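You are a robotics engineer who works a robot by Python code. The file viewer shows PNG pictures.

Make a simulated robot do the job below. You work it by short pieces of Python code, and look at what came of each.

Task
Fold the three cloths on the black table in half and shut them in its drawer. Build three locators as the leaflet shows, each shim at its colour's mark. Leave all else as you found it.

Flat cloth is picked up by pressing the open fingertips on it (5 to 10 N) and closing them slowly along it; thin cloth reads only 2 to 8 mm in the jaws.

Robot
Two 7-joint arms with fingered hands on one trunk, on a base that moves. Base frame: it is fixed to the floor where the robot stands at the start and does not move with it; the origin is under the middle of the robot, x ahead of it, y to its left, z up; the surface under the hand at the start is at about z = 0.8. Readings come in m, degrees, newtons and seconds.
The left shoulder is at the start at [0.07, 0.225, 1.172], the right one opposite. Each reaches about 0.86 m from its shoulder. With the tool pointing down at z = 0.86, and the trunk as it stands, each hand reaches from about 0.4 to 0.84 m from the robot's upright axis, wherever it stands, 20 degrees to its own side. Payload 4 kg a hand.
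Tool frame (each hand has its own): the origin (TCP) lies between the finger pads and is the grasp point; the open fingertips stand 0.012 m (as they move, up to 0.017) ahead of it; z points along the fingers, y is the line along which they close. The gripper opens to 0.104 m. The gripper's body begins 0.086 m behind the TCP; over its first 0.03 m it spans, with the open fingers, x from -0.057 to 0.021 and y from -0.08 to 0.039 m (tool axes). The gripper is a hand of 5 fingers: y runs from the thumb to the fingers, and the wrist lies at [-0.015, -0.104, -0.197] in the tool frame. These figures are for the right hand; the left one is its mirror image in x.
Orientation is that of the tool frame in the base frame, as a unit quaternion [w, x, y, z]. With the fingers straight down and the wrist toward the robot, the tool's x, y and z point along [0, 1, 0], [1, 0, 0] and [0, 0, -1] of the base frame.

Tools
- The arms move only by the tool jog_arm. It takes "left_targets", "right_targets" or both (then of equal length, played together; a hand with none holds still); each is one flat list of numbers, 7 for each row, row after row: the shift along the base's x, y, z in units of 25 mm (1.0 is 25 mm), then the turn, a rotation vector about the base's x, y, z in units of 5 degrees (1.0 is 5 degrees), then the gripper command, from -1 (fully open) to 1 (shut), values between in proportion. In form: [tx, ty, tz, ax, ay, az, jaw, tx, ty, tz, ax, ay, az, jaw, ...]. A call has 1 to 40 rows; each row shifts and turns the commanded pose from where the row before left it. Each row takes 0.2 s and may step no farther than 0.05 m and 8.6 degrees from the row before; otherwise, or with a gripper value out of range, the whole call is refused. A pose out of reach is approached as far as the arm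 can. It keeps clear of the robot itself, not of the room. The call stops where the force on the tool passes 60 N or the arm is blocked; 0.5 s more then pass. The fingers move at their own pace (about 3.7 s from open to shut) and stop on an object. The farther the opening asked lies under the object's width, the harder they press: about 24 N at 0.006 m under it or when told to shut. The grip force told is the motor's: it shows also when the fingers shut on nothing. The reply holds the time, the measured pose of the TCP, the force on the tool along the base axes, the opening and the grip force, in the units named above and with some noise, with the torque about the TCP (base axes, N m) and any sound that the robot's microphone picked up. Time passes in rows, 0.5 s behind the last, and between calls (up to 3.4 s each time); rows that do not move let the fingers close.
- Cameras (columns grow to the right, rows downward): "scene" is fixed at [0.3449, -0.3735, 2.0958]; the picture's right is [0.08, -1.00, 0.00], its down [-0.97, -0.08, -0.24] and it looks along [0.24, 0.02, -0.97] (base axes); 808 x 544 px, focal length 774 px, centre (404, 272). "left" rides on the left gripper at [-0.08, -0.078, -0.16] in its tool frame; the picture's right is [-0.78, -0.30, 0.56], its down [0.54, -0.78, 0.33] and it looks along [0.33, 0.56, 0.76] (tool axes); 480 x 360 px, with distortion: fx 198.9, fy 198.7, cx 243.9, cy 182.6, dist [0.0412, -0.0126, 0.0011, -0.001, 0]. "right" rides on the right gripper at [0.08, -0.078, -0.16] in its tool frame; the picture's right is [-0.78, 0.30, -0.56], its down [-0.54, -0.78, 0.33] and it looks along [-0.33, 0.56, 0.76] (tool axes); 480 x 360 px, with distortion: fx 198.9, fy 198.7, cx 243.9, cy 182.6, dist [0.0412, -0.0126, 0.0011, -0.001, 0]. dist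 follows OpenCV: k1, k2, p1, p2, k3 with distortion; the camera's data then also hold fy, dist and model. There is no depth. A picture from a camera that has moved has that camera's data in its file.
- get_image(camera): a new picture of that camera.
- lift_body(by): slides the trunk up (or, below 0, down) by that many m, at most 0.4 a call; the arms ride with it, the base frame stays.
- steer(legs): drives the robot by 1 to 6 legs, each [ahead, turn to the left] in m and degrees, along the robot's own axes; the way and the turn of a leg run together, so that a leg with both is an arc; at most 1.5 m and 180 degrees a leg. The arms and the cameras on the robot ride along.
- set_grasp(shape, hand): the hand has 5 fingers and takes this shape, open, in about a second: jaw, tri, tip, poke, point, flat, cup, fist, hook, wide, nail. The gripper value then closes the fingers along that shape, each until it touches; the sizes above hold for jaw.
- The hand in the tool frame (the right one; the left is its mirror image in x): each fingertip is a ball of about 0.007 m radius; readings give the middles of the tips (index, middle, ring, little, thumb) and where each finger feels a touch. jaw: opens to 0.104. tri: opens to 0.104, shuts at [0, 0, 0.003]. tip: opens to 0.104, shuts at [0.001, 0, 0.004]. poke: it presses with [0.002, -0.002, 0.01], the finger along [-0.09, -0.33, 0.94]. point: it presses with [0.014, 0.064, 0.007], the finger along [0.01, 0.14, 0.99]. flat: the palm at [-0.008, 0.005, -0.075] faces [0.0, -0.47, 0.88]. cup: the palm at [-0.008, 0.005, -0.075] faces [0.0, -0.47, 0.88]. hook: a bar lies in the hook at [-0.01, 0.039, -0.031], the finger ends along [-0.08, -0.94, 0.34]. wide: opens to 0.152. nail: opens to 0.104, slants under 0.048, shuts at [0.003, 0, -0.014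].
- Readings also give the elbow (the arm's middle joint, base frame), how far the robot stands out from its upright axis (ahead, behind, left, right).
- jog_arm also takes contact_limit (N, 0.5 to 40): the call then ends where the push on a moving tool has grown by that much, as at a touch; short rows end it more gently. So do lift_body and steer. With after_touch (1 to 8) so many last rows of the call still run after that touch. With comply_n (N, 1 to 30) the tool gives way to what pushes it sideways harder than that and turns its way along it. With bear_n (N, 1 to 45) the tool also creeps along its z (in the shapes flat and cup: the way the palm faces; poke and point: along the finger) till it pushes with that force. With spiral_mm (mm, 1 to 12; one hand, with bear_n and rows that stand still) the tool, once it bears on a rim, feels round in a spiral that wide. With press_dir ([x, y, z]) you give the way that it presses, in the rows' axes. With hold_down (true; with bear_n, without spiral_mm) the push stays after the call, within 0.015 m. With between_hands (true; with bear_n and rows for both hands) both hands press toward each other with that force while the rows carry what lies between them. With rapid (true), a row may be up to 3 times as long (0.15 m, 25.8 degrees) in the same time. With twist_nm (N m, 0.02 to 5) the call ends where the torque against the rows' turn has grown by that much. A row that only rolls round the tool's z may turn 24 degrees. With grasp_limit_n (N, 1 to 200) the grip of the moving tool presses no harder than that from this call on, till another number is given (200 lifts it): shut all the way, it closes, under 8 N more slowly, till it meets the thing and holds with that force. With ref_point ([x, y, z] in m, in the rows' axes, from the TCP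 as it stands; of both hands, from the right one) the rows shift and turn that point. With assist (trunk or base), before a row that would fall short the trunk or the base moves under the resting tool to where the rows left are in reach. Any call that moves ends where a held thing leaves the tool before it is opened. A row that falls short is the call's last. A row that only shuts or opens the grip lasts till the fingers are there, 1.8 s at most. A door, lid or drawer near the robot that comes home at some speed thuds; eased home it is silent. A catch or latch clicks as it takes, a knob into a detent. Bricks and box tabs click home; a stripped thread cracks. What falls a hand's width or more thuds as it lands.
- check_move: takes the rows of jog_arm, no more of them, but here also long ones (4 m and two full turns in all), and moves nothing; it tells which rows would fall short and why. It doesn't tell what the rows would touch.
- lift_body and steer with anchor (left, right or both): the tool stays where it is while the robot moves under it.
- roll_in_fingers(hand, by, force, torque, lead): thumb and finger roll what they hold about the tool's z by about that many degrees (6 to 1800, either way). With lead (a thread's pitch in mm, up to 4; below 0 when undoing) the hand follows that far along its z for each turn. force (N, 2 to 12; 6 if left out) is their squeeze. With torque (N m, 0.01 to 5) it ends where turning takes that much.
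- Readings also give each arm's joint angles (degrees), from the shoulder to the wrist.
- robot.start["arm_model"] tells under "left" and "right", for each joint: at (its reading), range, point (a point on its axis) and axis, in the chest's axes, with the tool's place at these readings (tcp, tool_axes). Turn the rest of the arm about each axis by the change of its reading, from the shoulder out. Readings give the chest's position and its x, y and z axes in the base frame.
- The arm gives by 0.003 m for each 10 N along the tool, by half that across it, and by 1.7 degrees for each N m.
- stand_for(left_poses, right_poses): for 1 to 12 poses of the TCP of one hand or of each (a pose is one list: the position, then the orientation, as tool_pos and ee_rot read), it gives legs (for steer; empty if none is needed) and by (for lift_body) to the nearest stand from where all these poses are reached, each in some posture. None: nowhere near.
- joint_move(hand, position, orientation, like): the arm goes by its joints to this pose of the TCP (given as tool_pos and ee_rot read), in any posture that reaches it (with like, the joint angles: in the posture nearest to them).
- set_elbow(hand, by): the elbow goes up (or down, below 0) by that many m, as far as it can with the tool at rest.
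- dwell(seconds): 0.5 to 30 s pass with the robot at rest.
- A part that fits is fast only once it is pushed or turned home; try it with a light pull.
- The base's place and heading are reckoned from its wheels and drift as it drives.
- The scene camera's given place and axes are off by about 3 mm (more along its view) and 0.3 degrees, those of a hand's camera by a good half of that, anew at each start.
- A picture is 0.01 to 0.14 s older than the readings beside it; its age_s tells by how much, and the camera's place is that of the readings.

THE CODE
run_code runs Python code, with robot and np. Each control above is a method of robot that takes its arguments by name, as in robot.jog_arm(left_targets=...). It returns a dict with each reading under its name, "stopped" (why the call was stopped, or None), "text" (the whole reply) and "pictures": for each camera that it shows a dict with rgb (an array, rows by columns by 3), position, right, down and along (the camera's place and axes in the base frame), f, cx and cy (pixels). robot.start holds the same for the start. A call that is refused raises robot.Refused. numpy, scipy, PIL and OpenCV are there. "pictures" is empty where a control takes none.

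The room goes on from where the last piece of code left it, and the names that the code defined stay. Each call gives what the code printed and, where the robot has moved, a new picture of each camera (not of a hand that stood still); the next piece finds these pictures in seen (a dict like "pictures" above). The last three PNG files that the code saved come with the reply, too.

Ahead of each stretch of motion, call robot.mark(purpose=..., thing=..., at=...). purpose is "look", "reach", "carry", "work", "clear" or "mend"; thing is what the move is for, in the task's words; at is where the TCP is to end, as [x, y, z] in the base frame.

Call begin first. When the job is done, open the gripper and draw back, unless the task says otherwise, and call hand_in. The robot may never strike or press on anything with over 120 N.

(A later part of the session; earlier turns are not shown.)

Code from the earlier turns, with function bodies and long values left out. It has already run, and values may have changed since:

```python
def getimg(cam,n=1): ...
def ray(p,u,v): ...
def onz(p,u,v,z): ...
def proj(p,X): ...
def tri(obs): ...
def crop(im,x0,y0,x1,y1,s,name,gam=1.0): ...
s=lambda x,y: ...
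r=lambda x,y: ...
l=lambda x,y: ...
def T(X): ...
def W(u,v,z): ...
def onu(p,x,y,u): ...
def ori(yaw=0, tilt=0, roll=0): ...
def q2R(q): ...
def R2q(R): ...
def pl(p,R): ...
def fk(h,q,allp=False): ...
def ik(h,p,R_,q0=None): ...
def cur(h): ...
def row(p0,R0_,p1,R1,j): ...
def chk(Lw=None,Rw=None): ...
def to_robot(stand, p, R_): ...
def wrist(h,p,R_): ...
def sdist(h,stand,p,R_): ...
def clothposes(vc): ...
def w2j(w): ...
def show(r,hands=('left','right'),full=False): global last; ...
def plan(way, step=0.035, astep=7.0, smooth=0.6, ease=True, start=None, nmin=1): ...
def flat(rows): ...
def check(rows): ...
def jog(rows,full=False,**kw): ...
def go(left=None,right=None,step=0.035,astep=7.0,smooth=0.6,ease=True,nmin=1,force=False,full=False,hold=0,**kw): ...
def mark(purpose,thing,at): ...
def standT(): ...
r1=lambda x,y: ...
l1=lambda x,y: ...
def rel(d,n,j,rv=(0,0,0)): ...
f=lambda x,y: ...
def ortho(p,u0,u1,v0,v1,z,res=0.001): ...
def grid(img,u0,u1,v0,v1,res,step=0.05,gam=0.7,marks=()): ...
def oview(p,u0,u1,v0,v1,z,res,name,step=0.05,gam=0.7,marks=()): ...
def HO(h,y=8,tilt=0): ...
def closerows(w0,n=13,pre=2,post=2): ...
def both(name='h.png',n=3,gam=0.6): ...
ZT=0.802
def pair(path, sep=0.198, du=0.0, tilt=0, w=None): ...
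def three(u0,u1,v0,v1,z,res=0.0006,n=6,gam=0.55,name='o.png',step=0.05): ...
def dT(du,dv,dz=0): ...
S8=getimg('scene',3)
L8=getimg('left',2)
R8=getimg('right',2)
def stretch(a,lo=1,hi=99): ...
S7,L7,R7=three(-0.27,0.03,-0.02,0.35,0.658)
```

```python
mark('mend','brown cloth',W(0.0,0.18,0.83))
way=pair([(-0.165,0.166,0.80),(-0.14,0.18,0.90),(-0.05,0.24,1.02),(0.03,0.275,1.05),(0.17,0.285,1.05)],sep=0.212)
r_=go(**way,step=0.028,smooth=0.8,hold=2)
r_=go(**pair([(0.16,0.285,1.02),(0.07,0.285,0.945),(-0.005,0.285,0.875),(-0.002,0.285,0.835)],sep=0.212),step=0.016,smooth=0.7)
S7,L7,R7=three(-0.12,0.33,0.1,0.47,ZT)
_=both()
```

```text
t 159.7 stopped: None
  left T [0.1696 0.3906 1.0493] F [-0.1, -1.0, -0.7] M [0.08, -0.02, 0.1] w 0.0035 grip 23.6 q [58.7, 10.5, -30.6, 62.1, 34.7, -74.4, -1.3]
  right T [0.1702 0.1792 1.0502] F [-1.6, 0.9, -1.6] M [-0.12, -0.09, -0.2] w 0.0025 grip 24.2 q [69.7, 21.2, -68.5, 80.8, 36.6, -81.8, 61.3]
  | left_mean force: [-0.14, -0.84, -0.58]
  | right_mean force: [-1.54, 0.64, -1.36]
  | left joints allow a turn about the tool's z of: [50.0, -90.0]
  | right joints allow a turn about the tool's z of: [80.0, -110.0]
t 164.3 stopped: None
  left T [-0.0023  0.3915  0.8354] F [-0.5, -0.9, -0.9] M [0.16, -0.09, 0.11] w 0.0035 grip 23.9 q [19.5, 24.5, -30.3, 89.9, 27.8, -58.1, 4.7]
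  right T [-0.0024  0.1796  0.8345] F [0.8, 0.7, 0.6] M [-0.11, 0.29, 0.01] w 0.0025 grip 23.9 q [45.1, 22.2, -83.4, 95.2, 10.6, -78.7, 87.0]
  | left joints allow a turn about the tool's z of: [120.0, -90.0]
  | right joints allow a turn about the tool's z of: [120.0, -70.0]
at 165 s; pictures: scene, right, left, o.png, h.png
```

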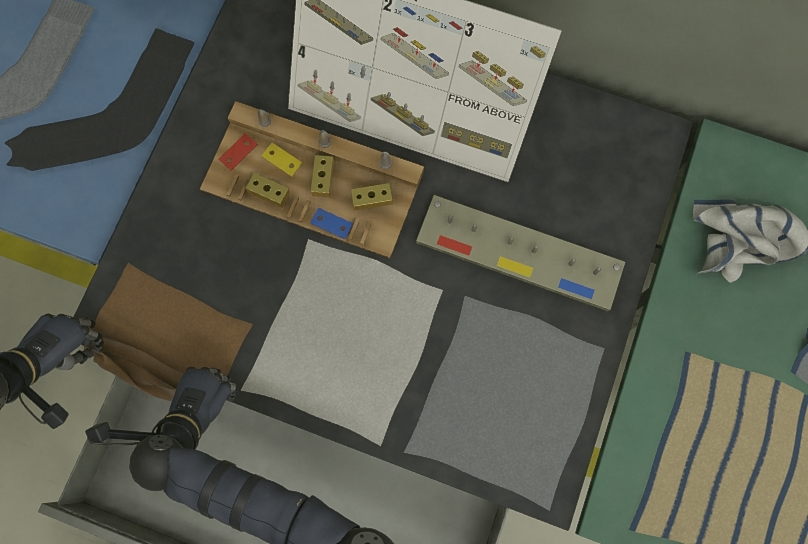

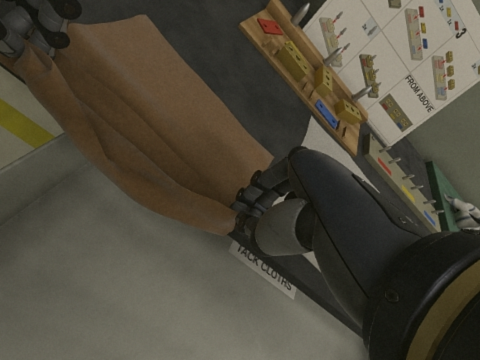

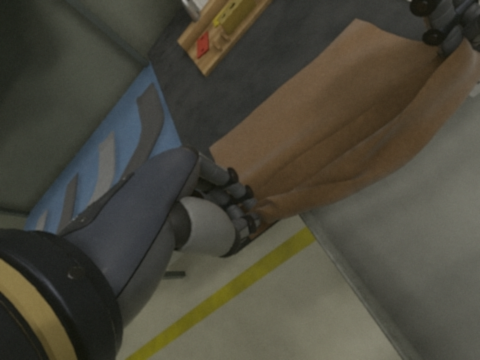

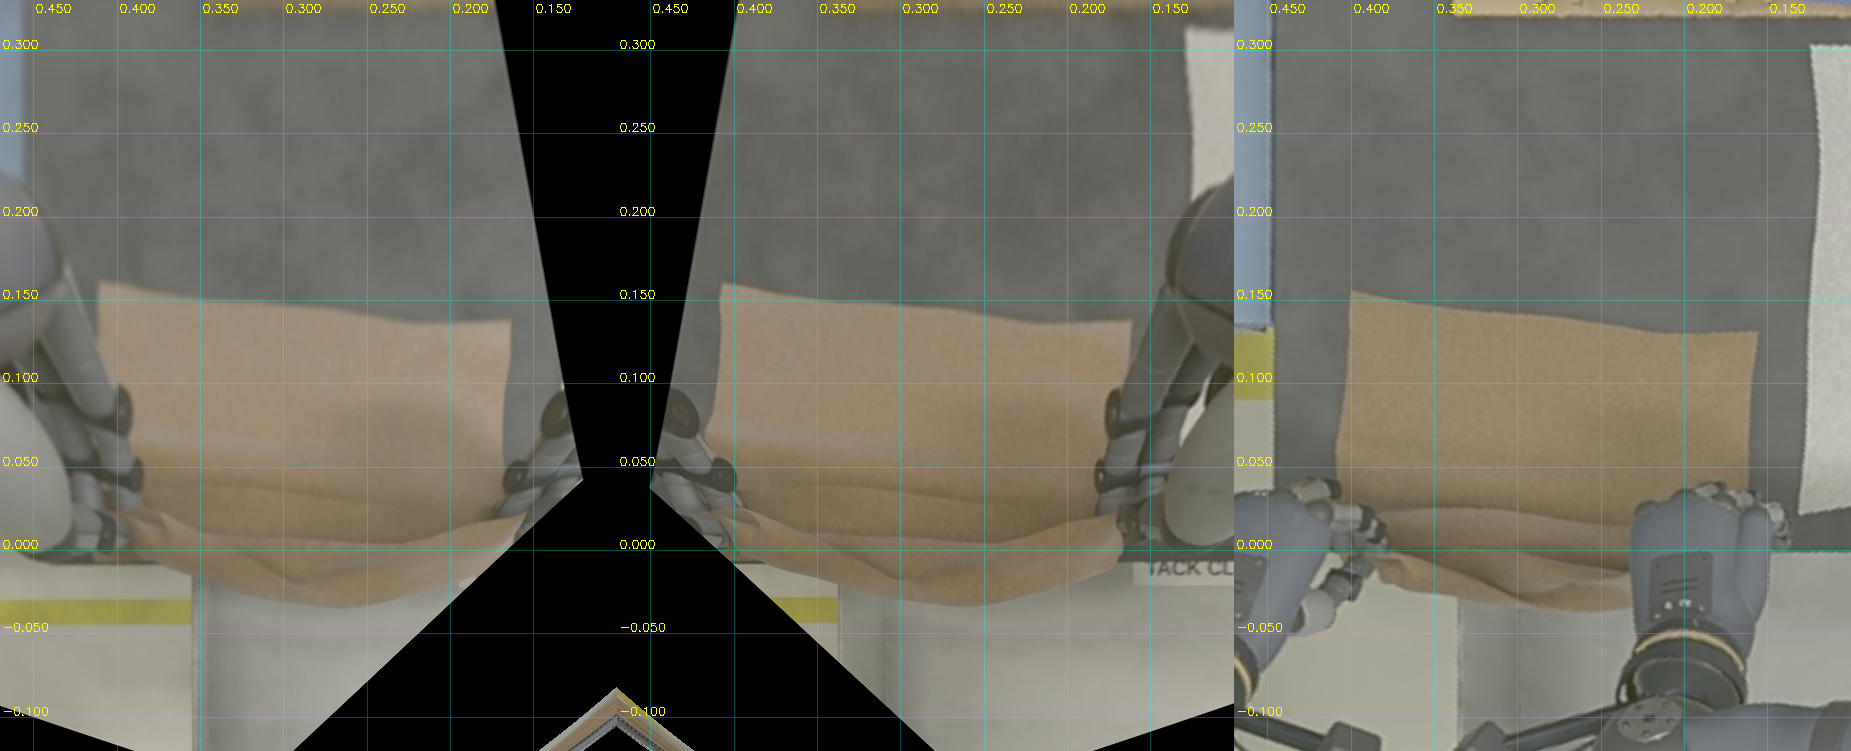

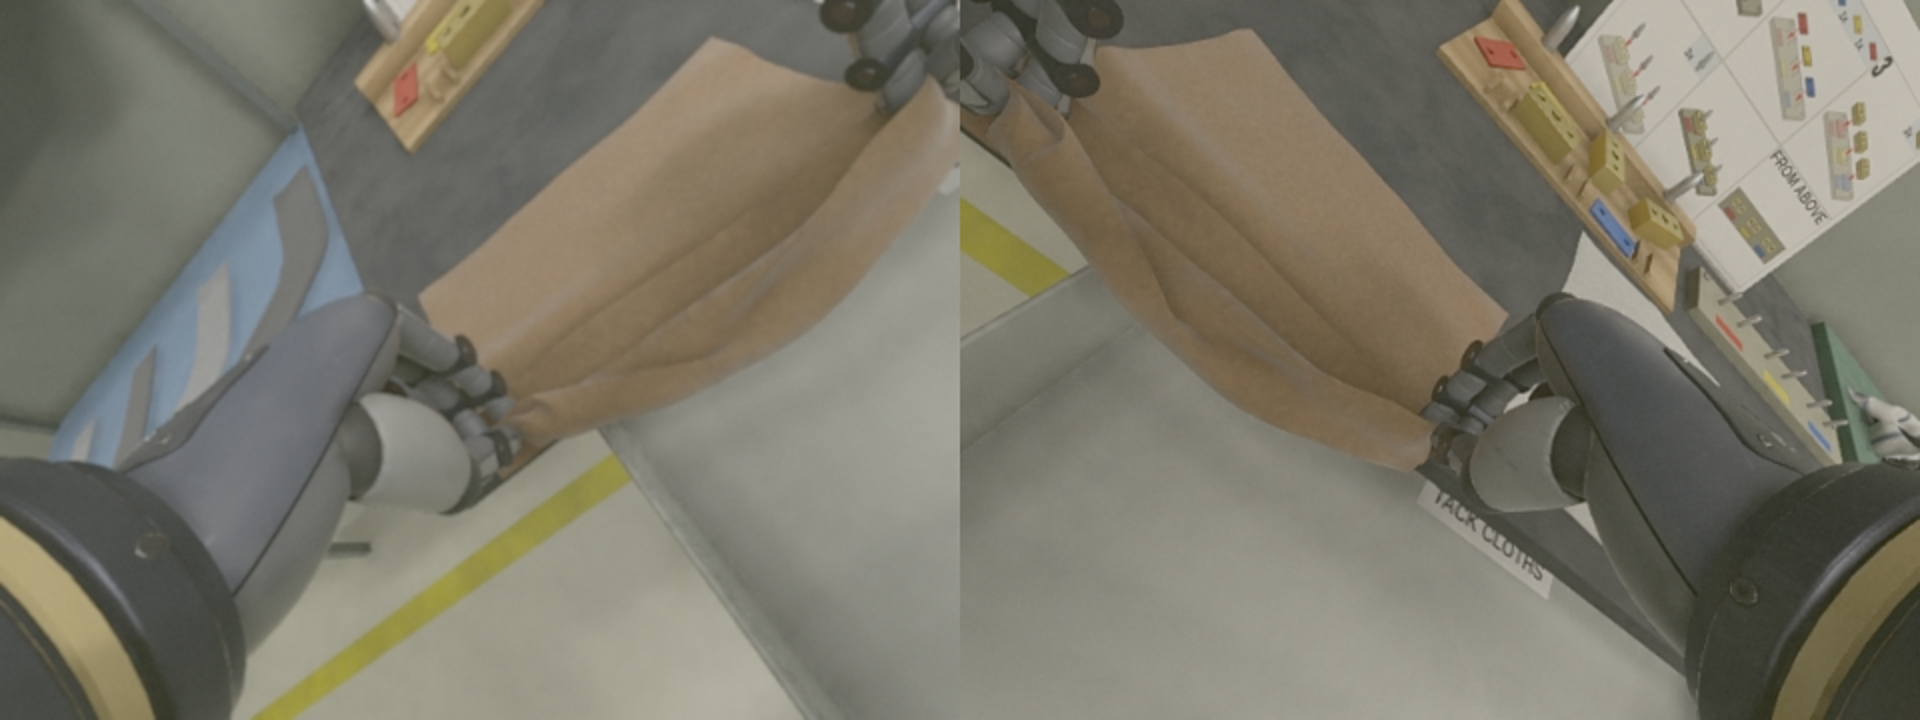

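```python
r_=go(**pair([(0.02,0.285,0.826),(0.068,0.285,0.824)],sep=0.212),step=0.012,smooth=0.5)
S7,L7,R7=three(-0.12,0.33,0.1,0.47,ZT)
_=both()
```

```text
t 166.5 stopped: None
  left T [0.0681 0.3913 0.8233] F [-0.9, 0.0, 0.1] M [0.13, -0.14, 0.03] w 0.0035 grip 24.1 q [30.6, 16.8, -32.5, 70.7, 29.0, -53.5, -0.7]
  right T [0.0684 0.1789 0.8234] F [0.4, 1.5, -0.2] M [-0.47, 0.22, 0.1] w 0.0025 grip 24.1 q [48.6, 20.4, -81.6, 81.7, 14.7, -68.5, 81.4]
  | left joints allow a turn about the tool's z of: [70.0, -110.0]
  | right joints allow a turn about the tool's z of: [90.0, -60.0]
at 167 s; pictures: scene, right, left, o.png, h.png
```

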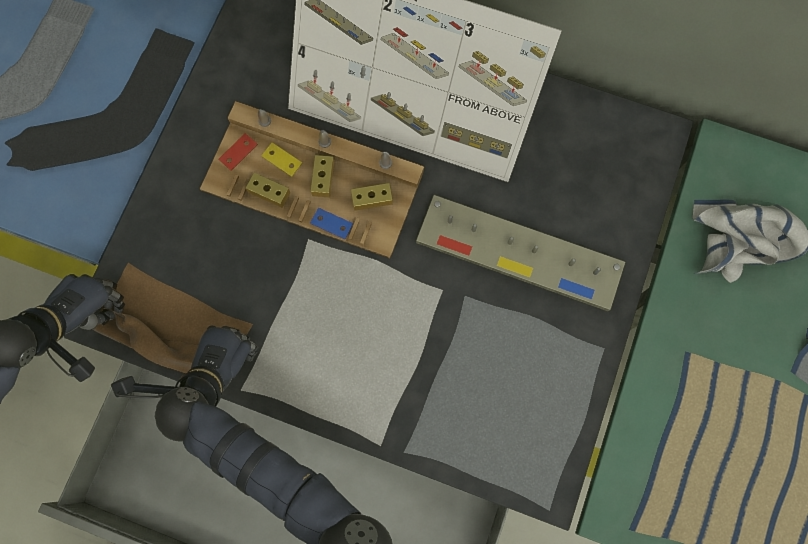

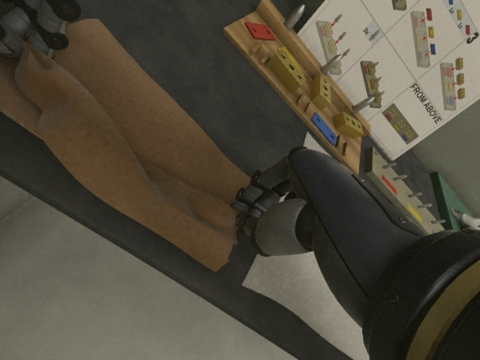

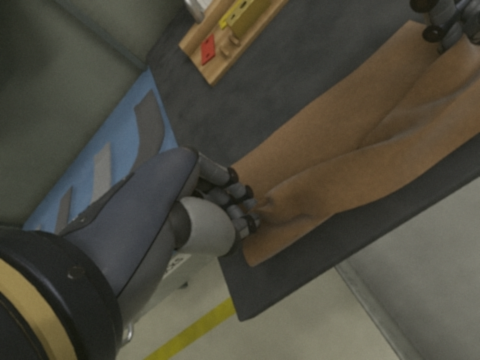

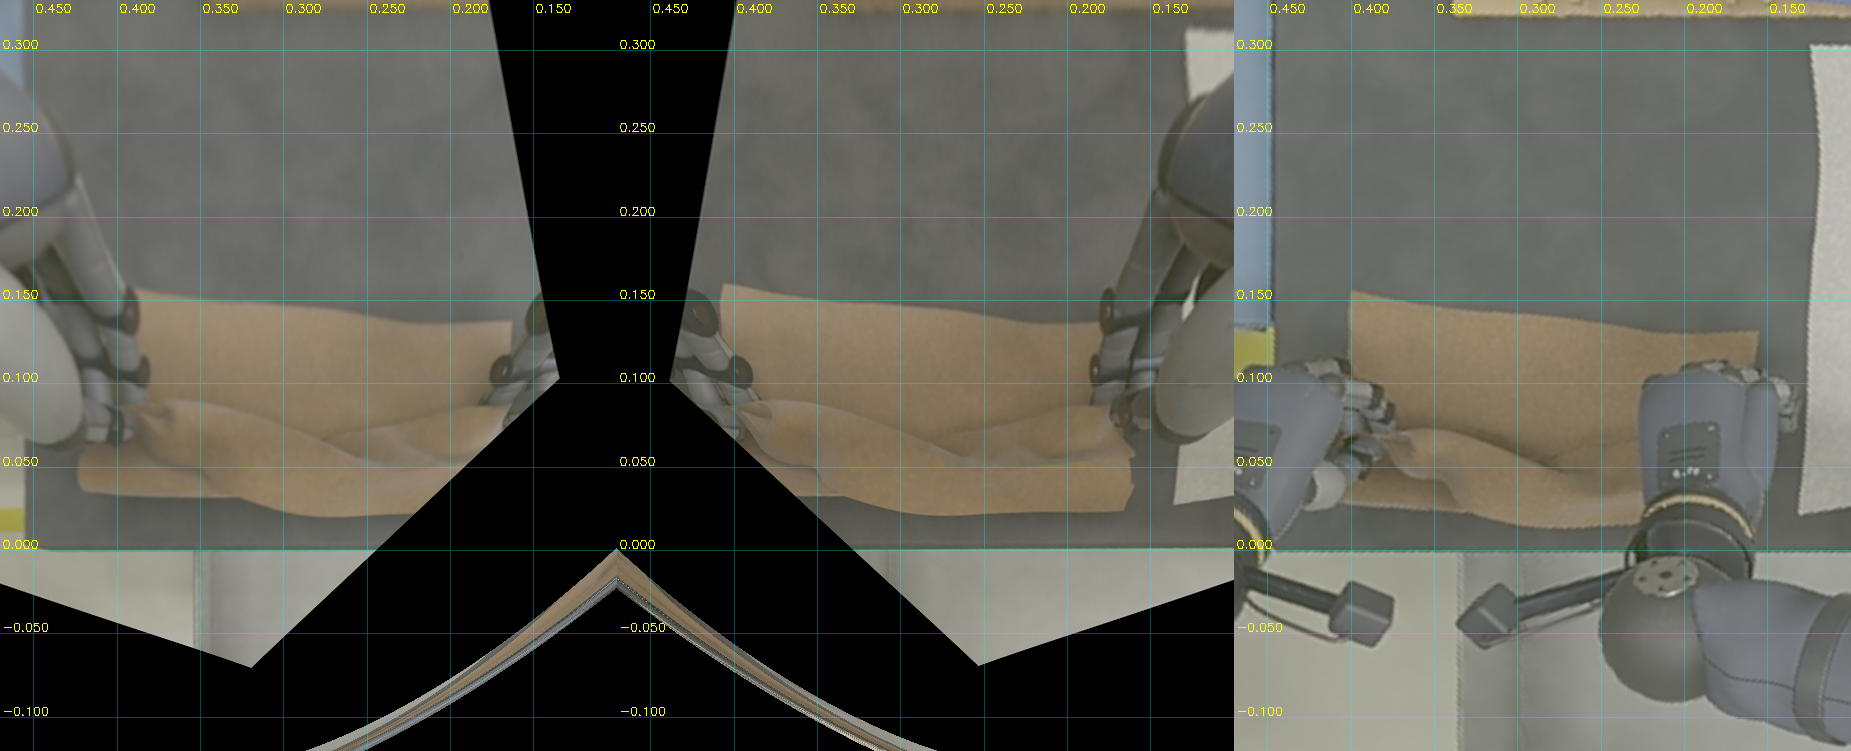

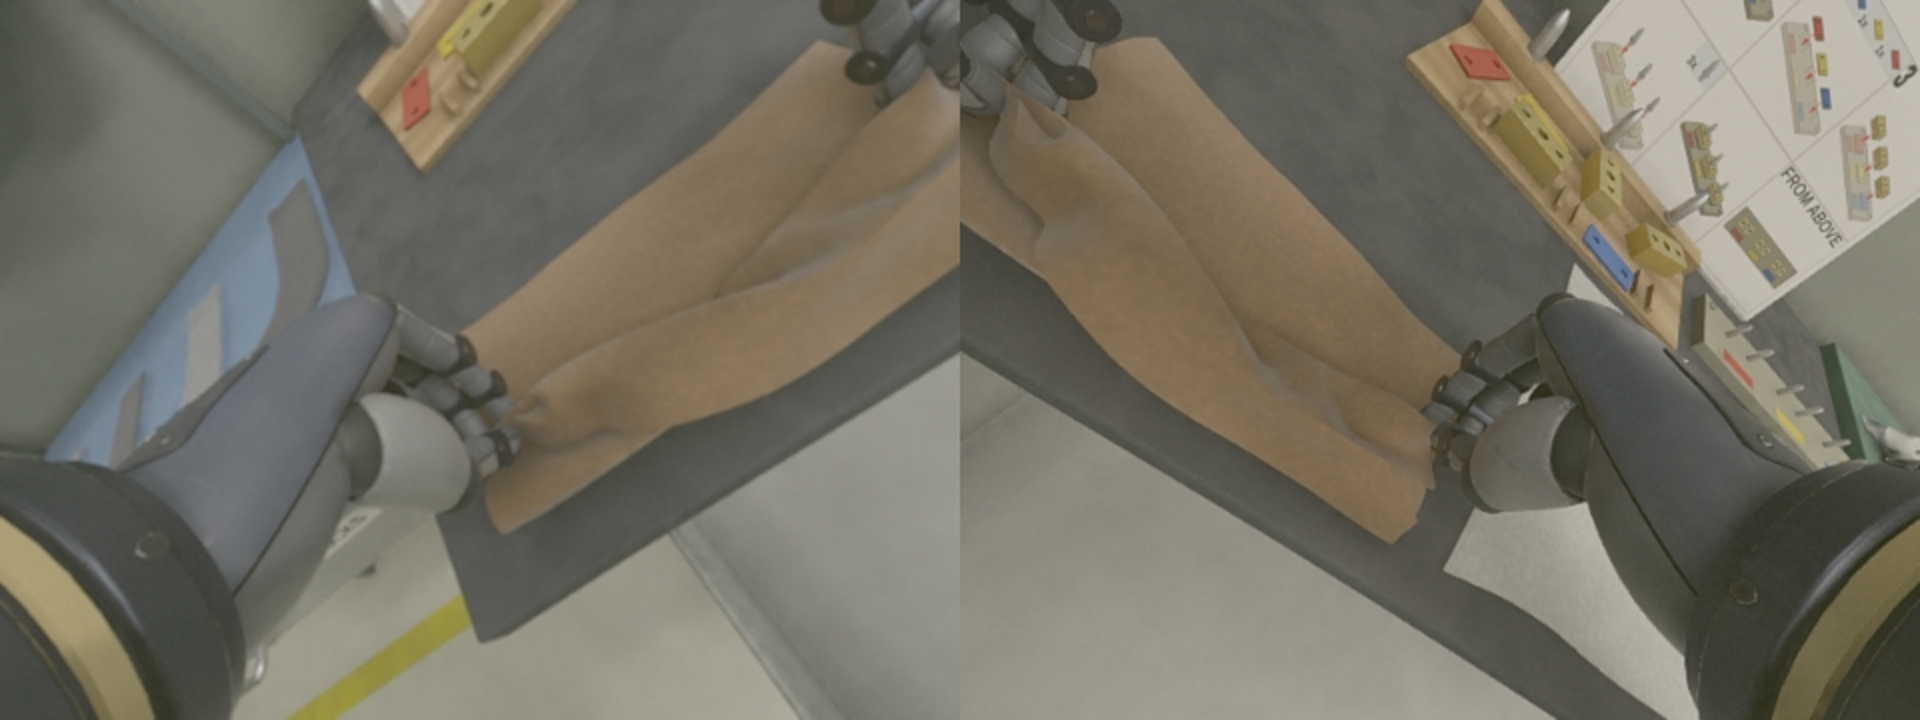

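```python
r_=go(**pair([(0.05,0.285,0.83),(0.028,0.285,0.826)],sep=0.212),step=0.012,smooth=0.5)
j=w2j(0.06)
r_=jog({h:[[0]*6+[j]]*2 for h in ('left','right')})
mark('reach','brown cloth',W(-0.06,0.19,0.85))
way={h:[(W(0.026,0.285+sg*0.106,0.86),HO(h,8,5),0.06),(W(-0.05,0.285+sg*0.1,0.868),HO(h,5,45),0.05)] for h,sg in (('left',1),('right',-1))}
r_=go(**way,step=0.025)
S7,L7,R7=three(-0.12,0.25,0.1,0.47,ZT)
_=both()
```

```text
t 168.1 stopped: None
  left T [0.0283 0.3908 0.8269] F [1.3, -0.6, 0.3] M [0.2, 0.11, 0.09] w 0.0035 grip 24.2 q [24.0, 21.1, -31.3, 81.6, 28.3, -55.8, 2.3]
  right T [0.0274 0.1787 0.8259] F [0.2, 0.5, 2.2] M [-0.03, 0.3, -0.07] w 0.0025 grip 24.2 q [45.9, 21.5, -82.0, 89.2, 12.0, -74.1, 84.3]
  | left joints allow a turn about the tool's z of: [90.0, -90.0]
  | right joints allow a turn about the tool's z of: [110.0, -60.0]
t 169.5 stopped: None
  left T [0.0284 0.3907 0.8267] F [1.2, -0.6, 0.1] M [0.2, 0.11, 0.09] w 0.0596 grip 0.1 q [24.1, 21.1, -31.4, 81.6, 28.4, -55.8, 2.2]
  right T [0.0276 0.1791 0.826 ] F [-0.1, 0.6, 2.1] M [-0.07, 0.25, -0.09] w 0.0596 grip 0.0 q [45.9, 21.5, -82.0, 89.2, 12.0, -74.1, 84.2]
  | left_mean force: [1.21, -0.6, 0.14]
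  | right_mean force: [0.13, 0.49, 2.17]
  | left joints allow a turn about the tool's z of: [90.0, -90.0]
  | right joints allow a turn about the tool's z of: [110.0, -60.0]
t 171.8 stopped: None
  left T [-0.0512  0.3852  0.8681] F [-2.0, -0.1, -0.2] M [0.0, -0.22, 0.03] w 0.0501 grip 0.0 q [-11.2, 25.3, -18.3, 99.2, 16.3, 1.9, 3.7]
  right T [-0.0507  0.185   0.8683] F [-0.2, -1.1, 0.9] M [0.14, 0.36, 0.09] w 0.0495 grip 0.1 q [35.3, 15.1, -102.6, 93.8, -45.5, -101.5, 108.3]
  | left joints allow a turn about the tool's z of: [270.0, -30.0]
  | right joints allow a turn about the tool's z of: [80.0, -220.0]
at 172 s; pictures: scene, right, left, o.png, h.png
```

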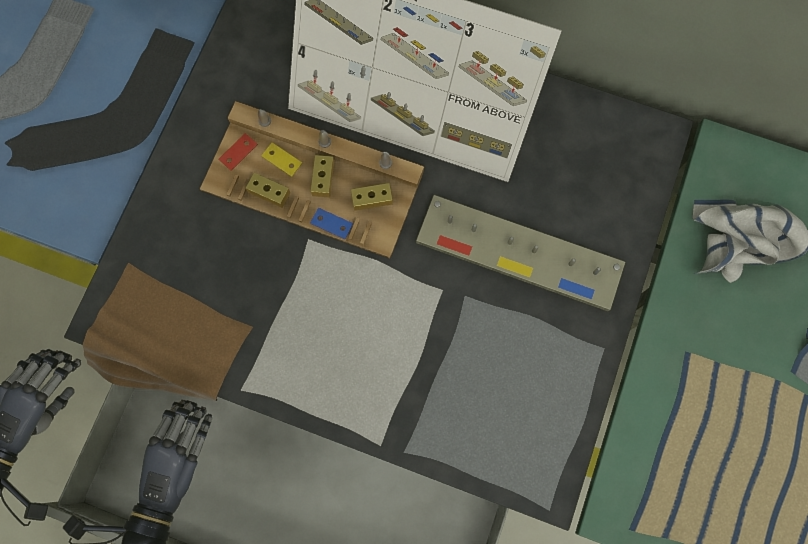

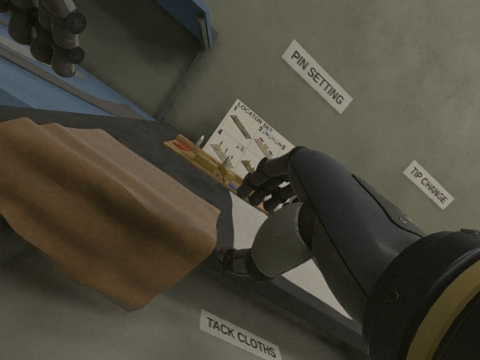

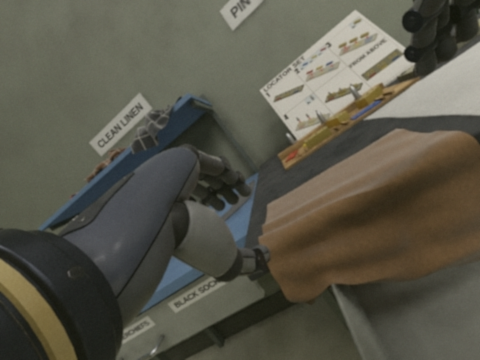

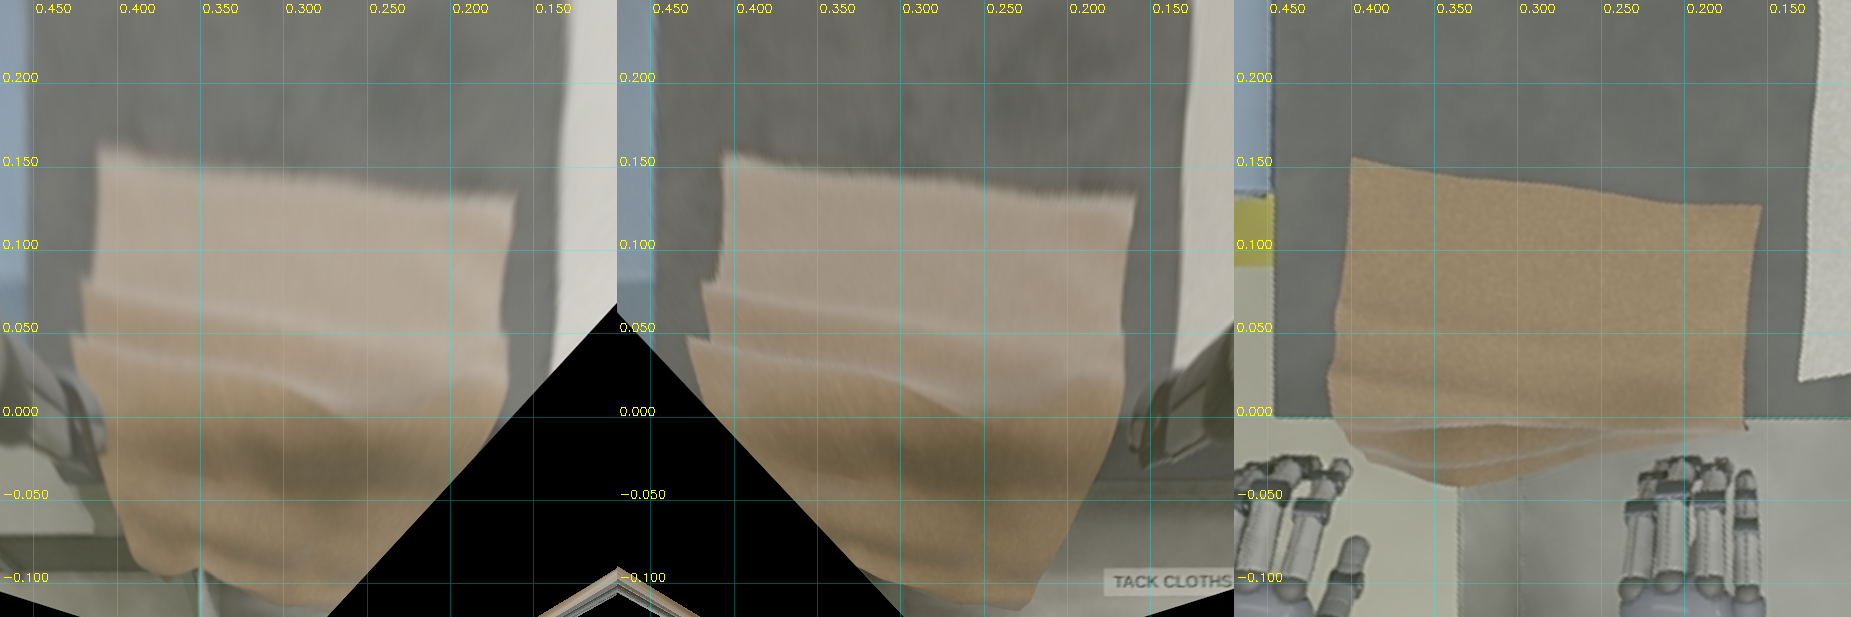

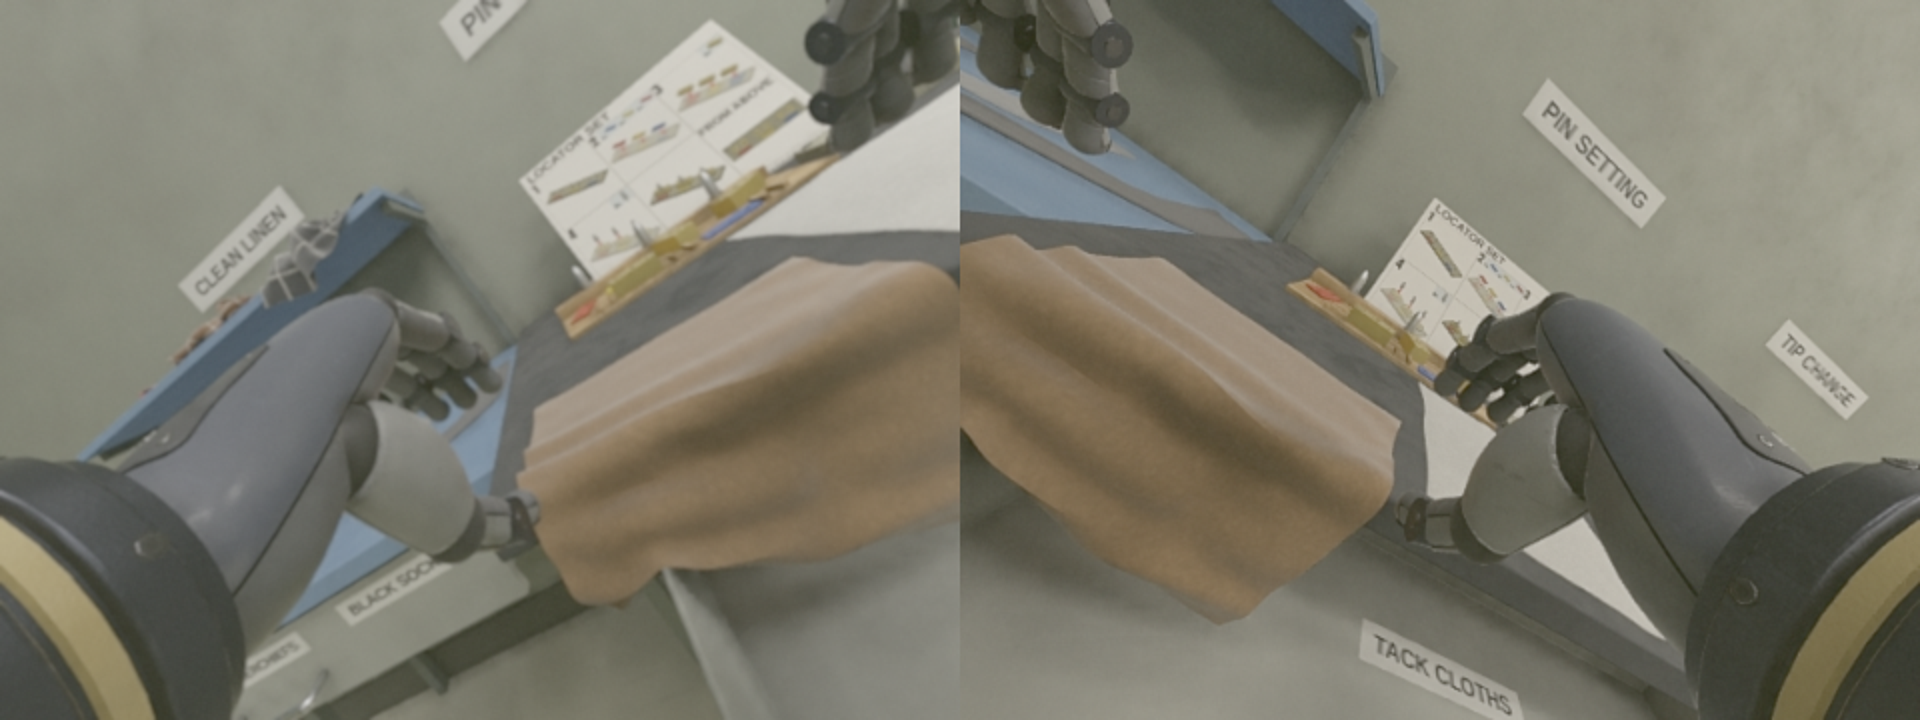

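```python
mark('mend','brown cloth',W(0.17,0.195,0.814))
r_=go(left=[(W(0.03,0.385,0.865),HO('left',7,28),0.02),(W(0.075,0.385,0.82),HO('left',7,20),0.014)],right=[(W(0.01,0.195,0.865),HO('right',7,28),0.02),(W(0.05,0.195,0.82),HO('right',7,20),0.014)],step=0.02)
j=w2j(0.014); z0=[[0]*6+[j]]*5
r_=jog({'left':z0+rel(dT(0.088,0.003),11,j),'right':z0+rel(dT(0.114,-0.003),11,j)},bear_n=5,press_dir=[0,0,-1])
S7,L7,R7=three(-0.12,0.30,0.1,0.47,ZT)
_=both()
```

```text
t 174.5 stopped: None
  left T [0.076  0.3847 0.8199] F [-0.7, -0.6, 0.2] M [0.07, -0.12, 0.1] w 0.0124 grip 0.0 q [21.1, 20.0, -32.5, 75.2, 25.2, -27.3, 2.7]
  right T [0.0504 0.1945 0.8199] F [-0.3, 0.1, 1.9] M [0.13, 0.25, -0.16] w 0.0147 grip 0.1 q [43.8, 17.8, -89.9, 84.3, -13.1, -74.6, 100.0]
  | left joints allow a turn about the tool's z of: [20.0, -30.0]
  | right joints allow a turn about the tool's z of: [90.0, -360.0]
t 178.2 stopped: None
  left T [0.1628 0.3868 0.8172] F [-4.8, 1.4, 5.1] M [-0.02, -0.09, -0.18] w 0.0145 grip 0.0 q [39.7, 12.2, -42.8, 46.0, 41.9, -17.6, -7.9]
  right T [0.1619 0.1922 0.819 ] F [-5.8, 1.7, 5.1] M [-0.04, -0.07, -0.17] w 0.0115 grip 0.0 q [49.0, 13.5, -84.3, 62.4, -8.0, -55.8, 94.8]
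  | left joints allow a turn about the tool's z of: [0.0, 0.0]
  | right joints allow a turn about the tool's z of: [60.0, -110.0]
at 180 s; pictures: scene, right, left, o.png, h.png
```

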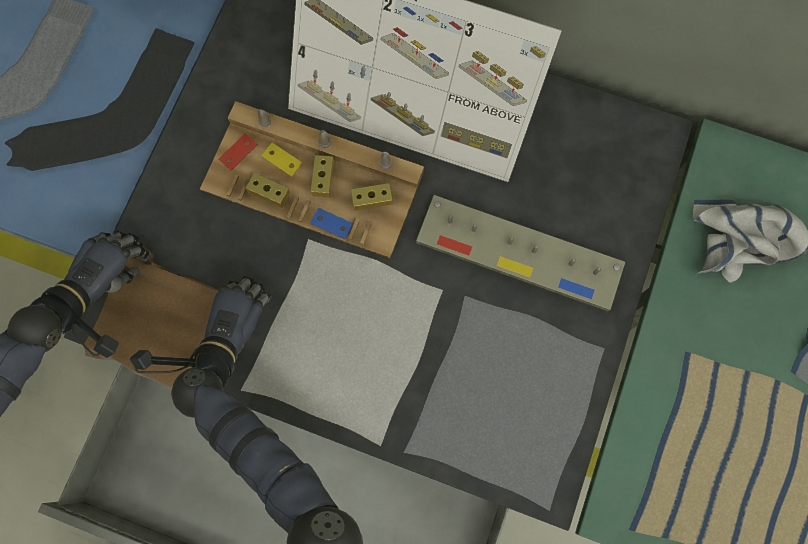

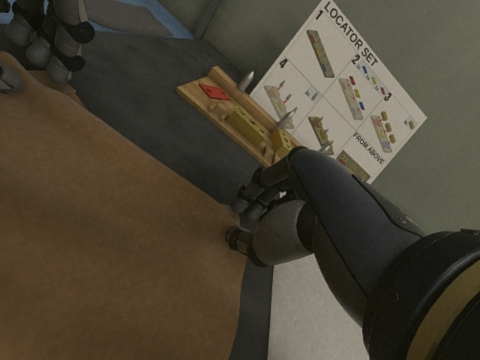

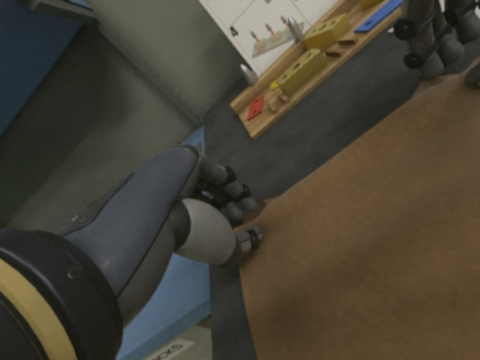

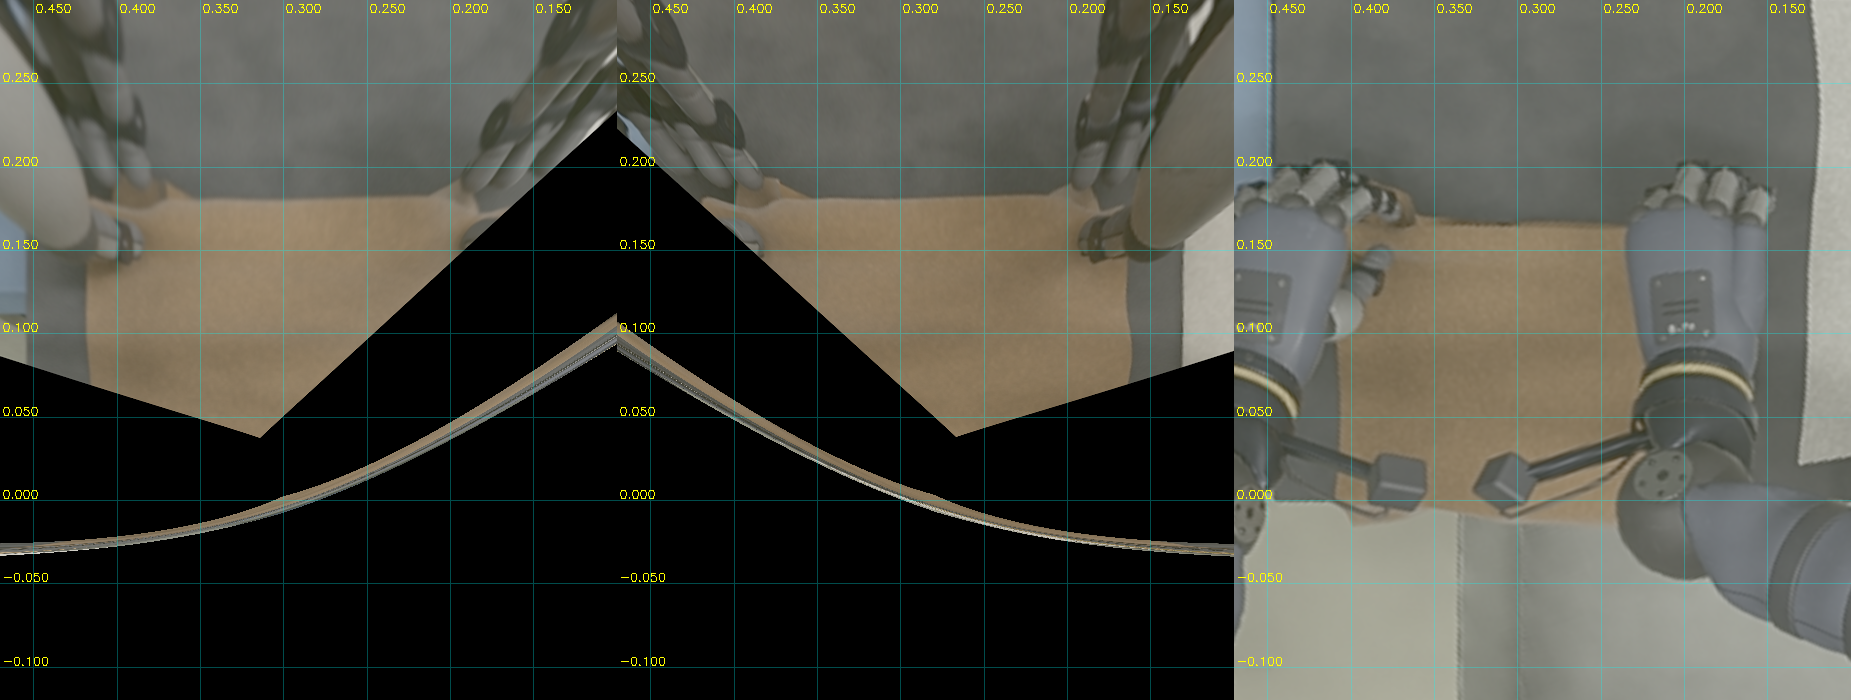

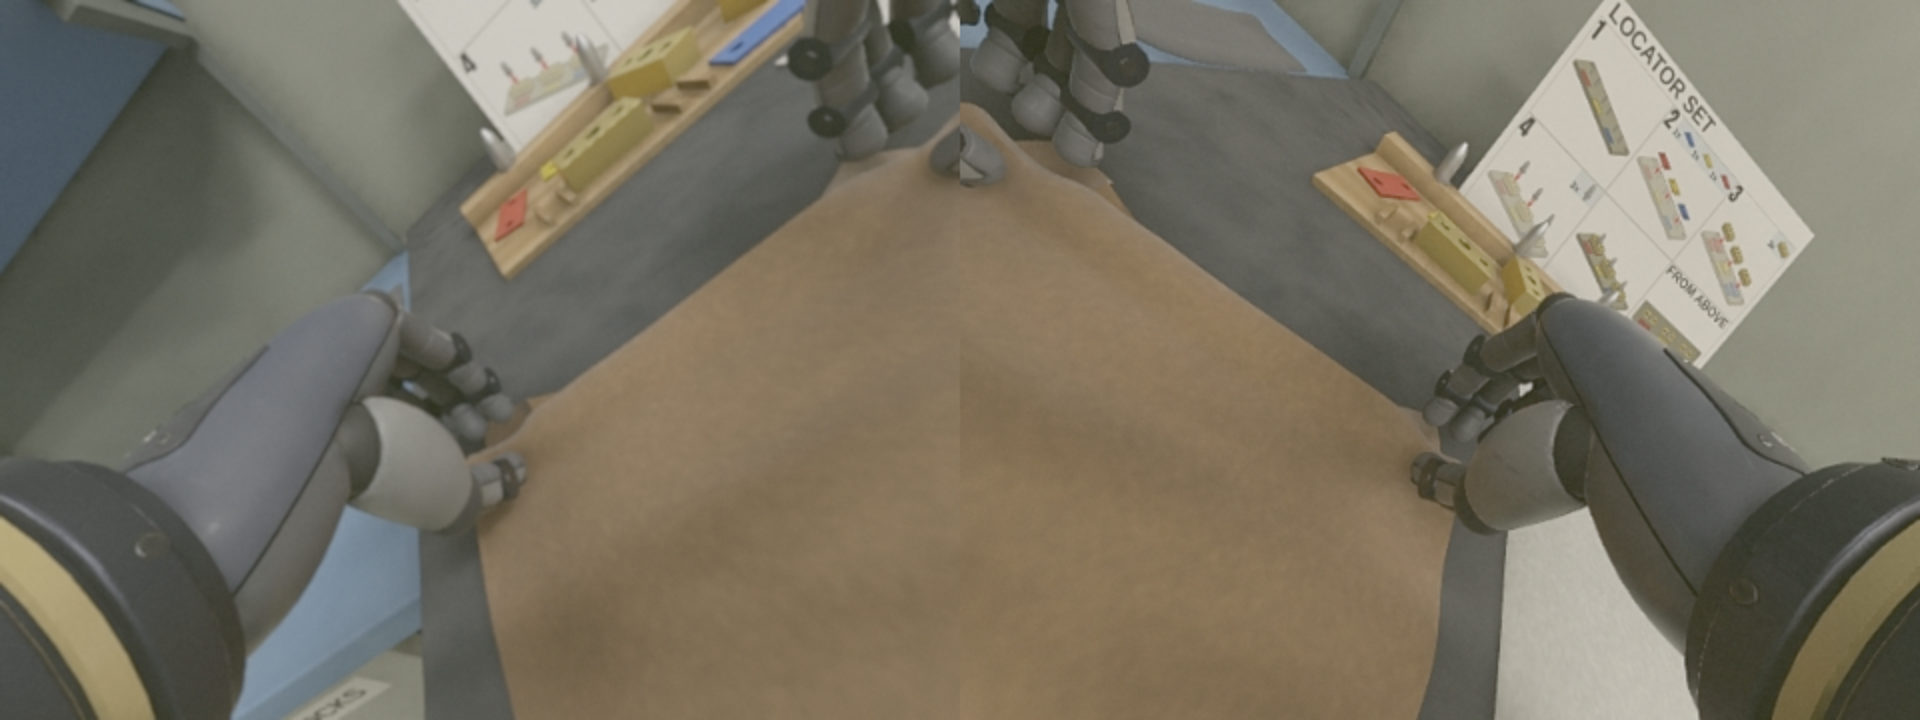

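```python
mark('reach','brown cloth',W(-0.012,0.19,0.795))
way={h:[(W(0.15,0.29+sg*0.097,0.852),HO(h,7,22),0.03),(W(-0.02,0.29+sg*0.1,0.865),HO(h,5,40),0.05),(W(-0.068,0.29+sg*0.1,0.825),HO(h,4,50),0.05)] for h,sg in (('left',1),('right',-1))}
r_=go(**way,step=0.03)
S7,L7,R7=three(-0.12,0.30,0.1,0.47,ZT)
L7,R7=both()
```

```text
t 182.4 stopped: None
  left T [-0.0669  0.3907  0.8205] F [-1.4, 0.9, -1.0] M [-0.06, -0.3, -0.13] w 0.0478 grip 0.0 q [-11.6, 23.6, -20.3, 87.2, 15.8, 18.3, 3.0]
  right T [-0.0653  0.1888  0.8209] F [-0.3, 0.0, 2.4] M [0.06, 0.48, 0.24] w 0.049 grip 0.1 q [27.3, 9.5, -101.0, 78.2, -55.0, -99.9, 114.5]
  | left joints allow a turn about the tool's z of: [140.0, -40.0]
  | right joints allow a turn about the tool's z of: [60.0, -220.0]
at 182 s; pictures: scene, right, left, o.png, h.png
```

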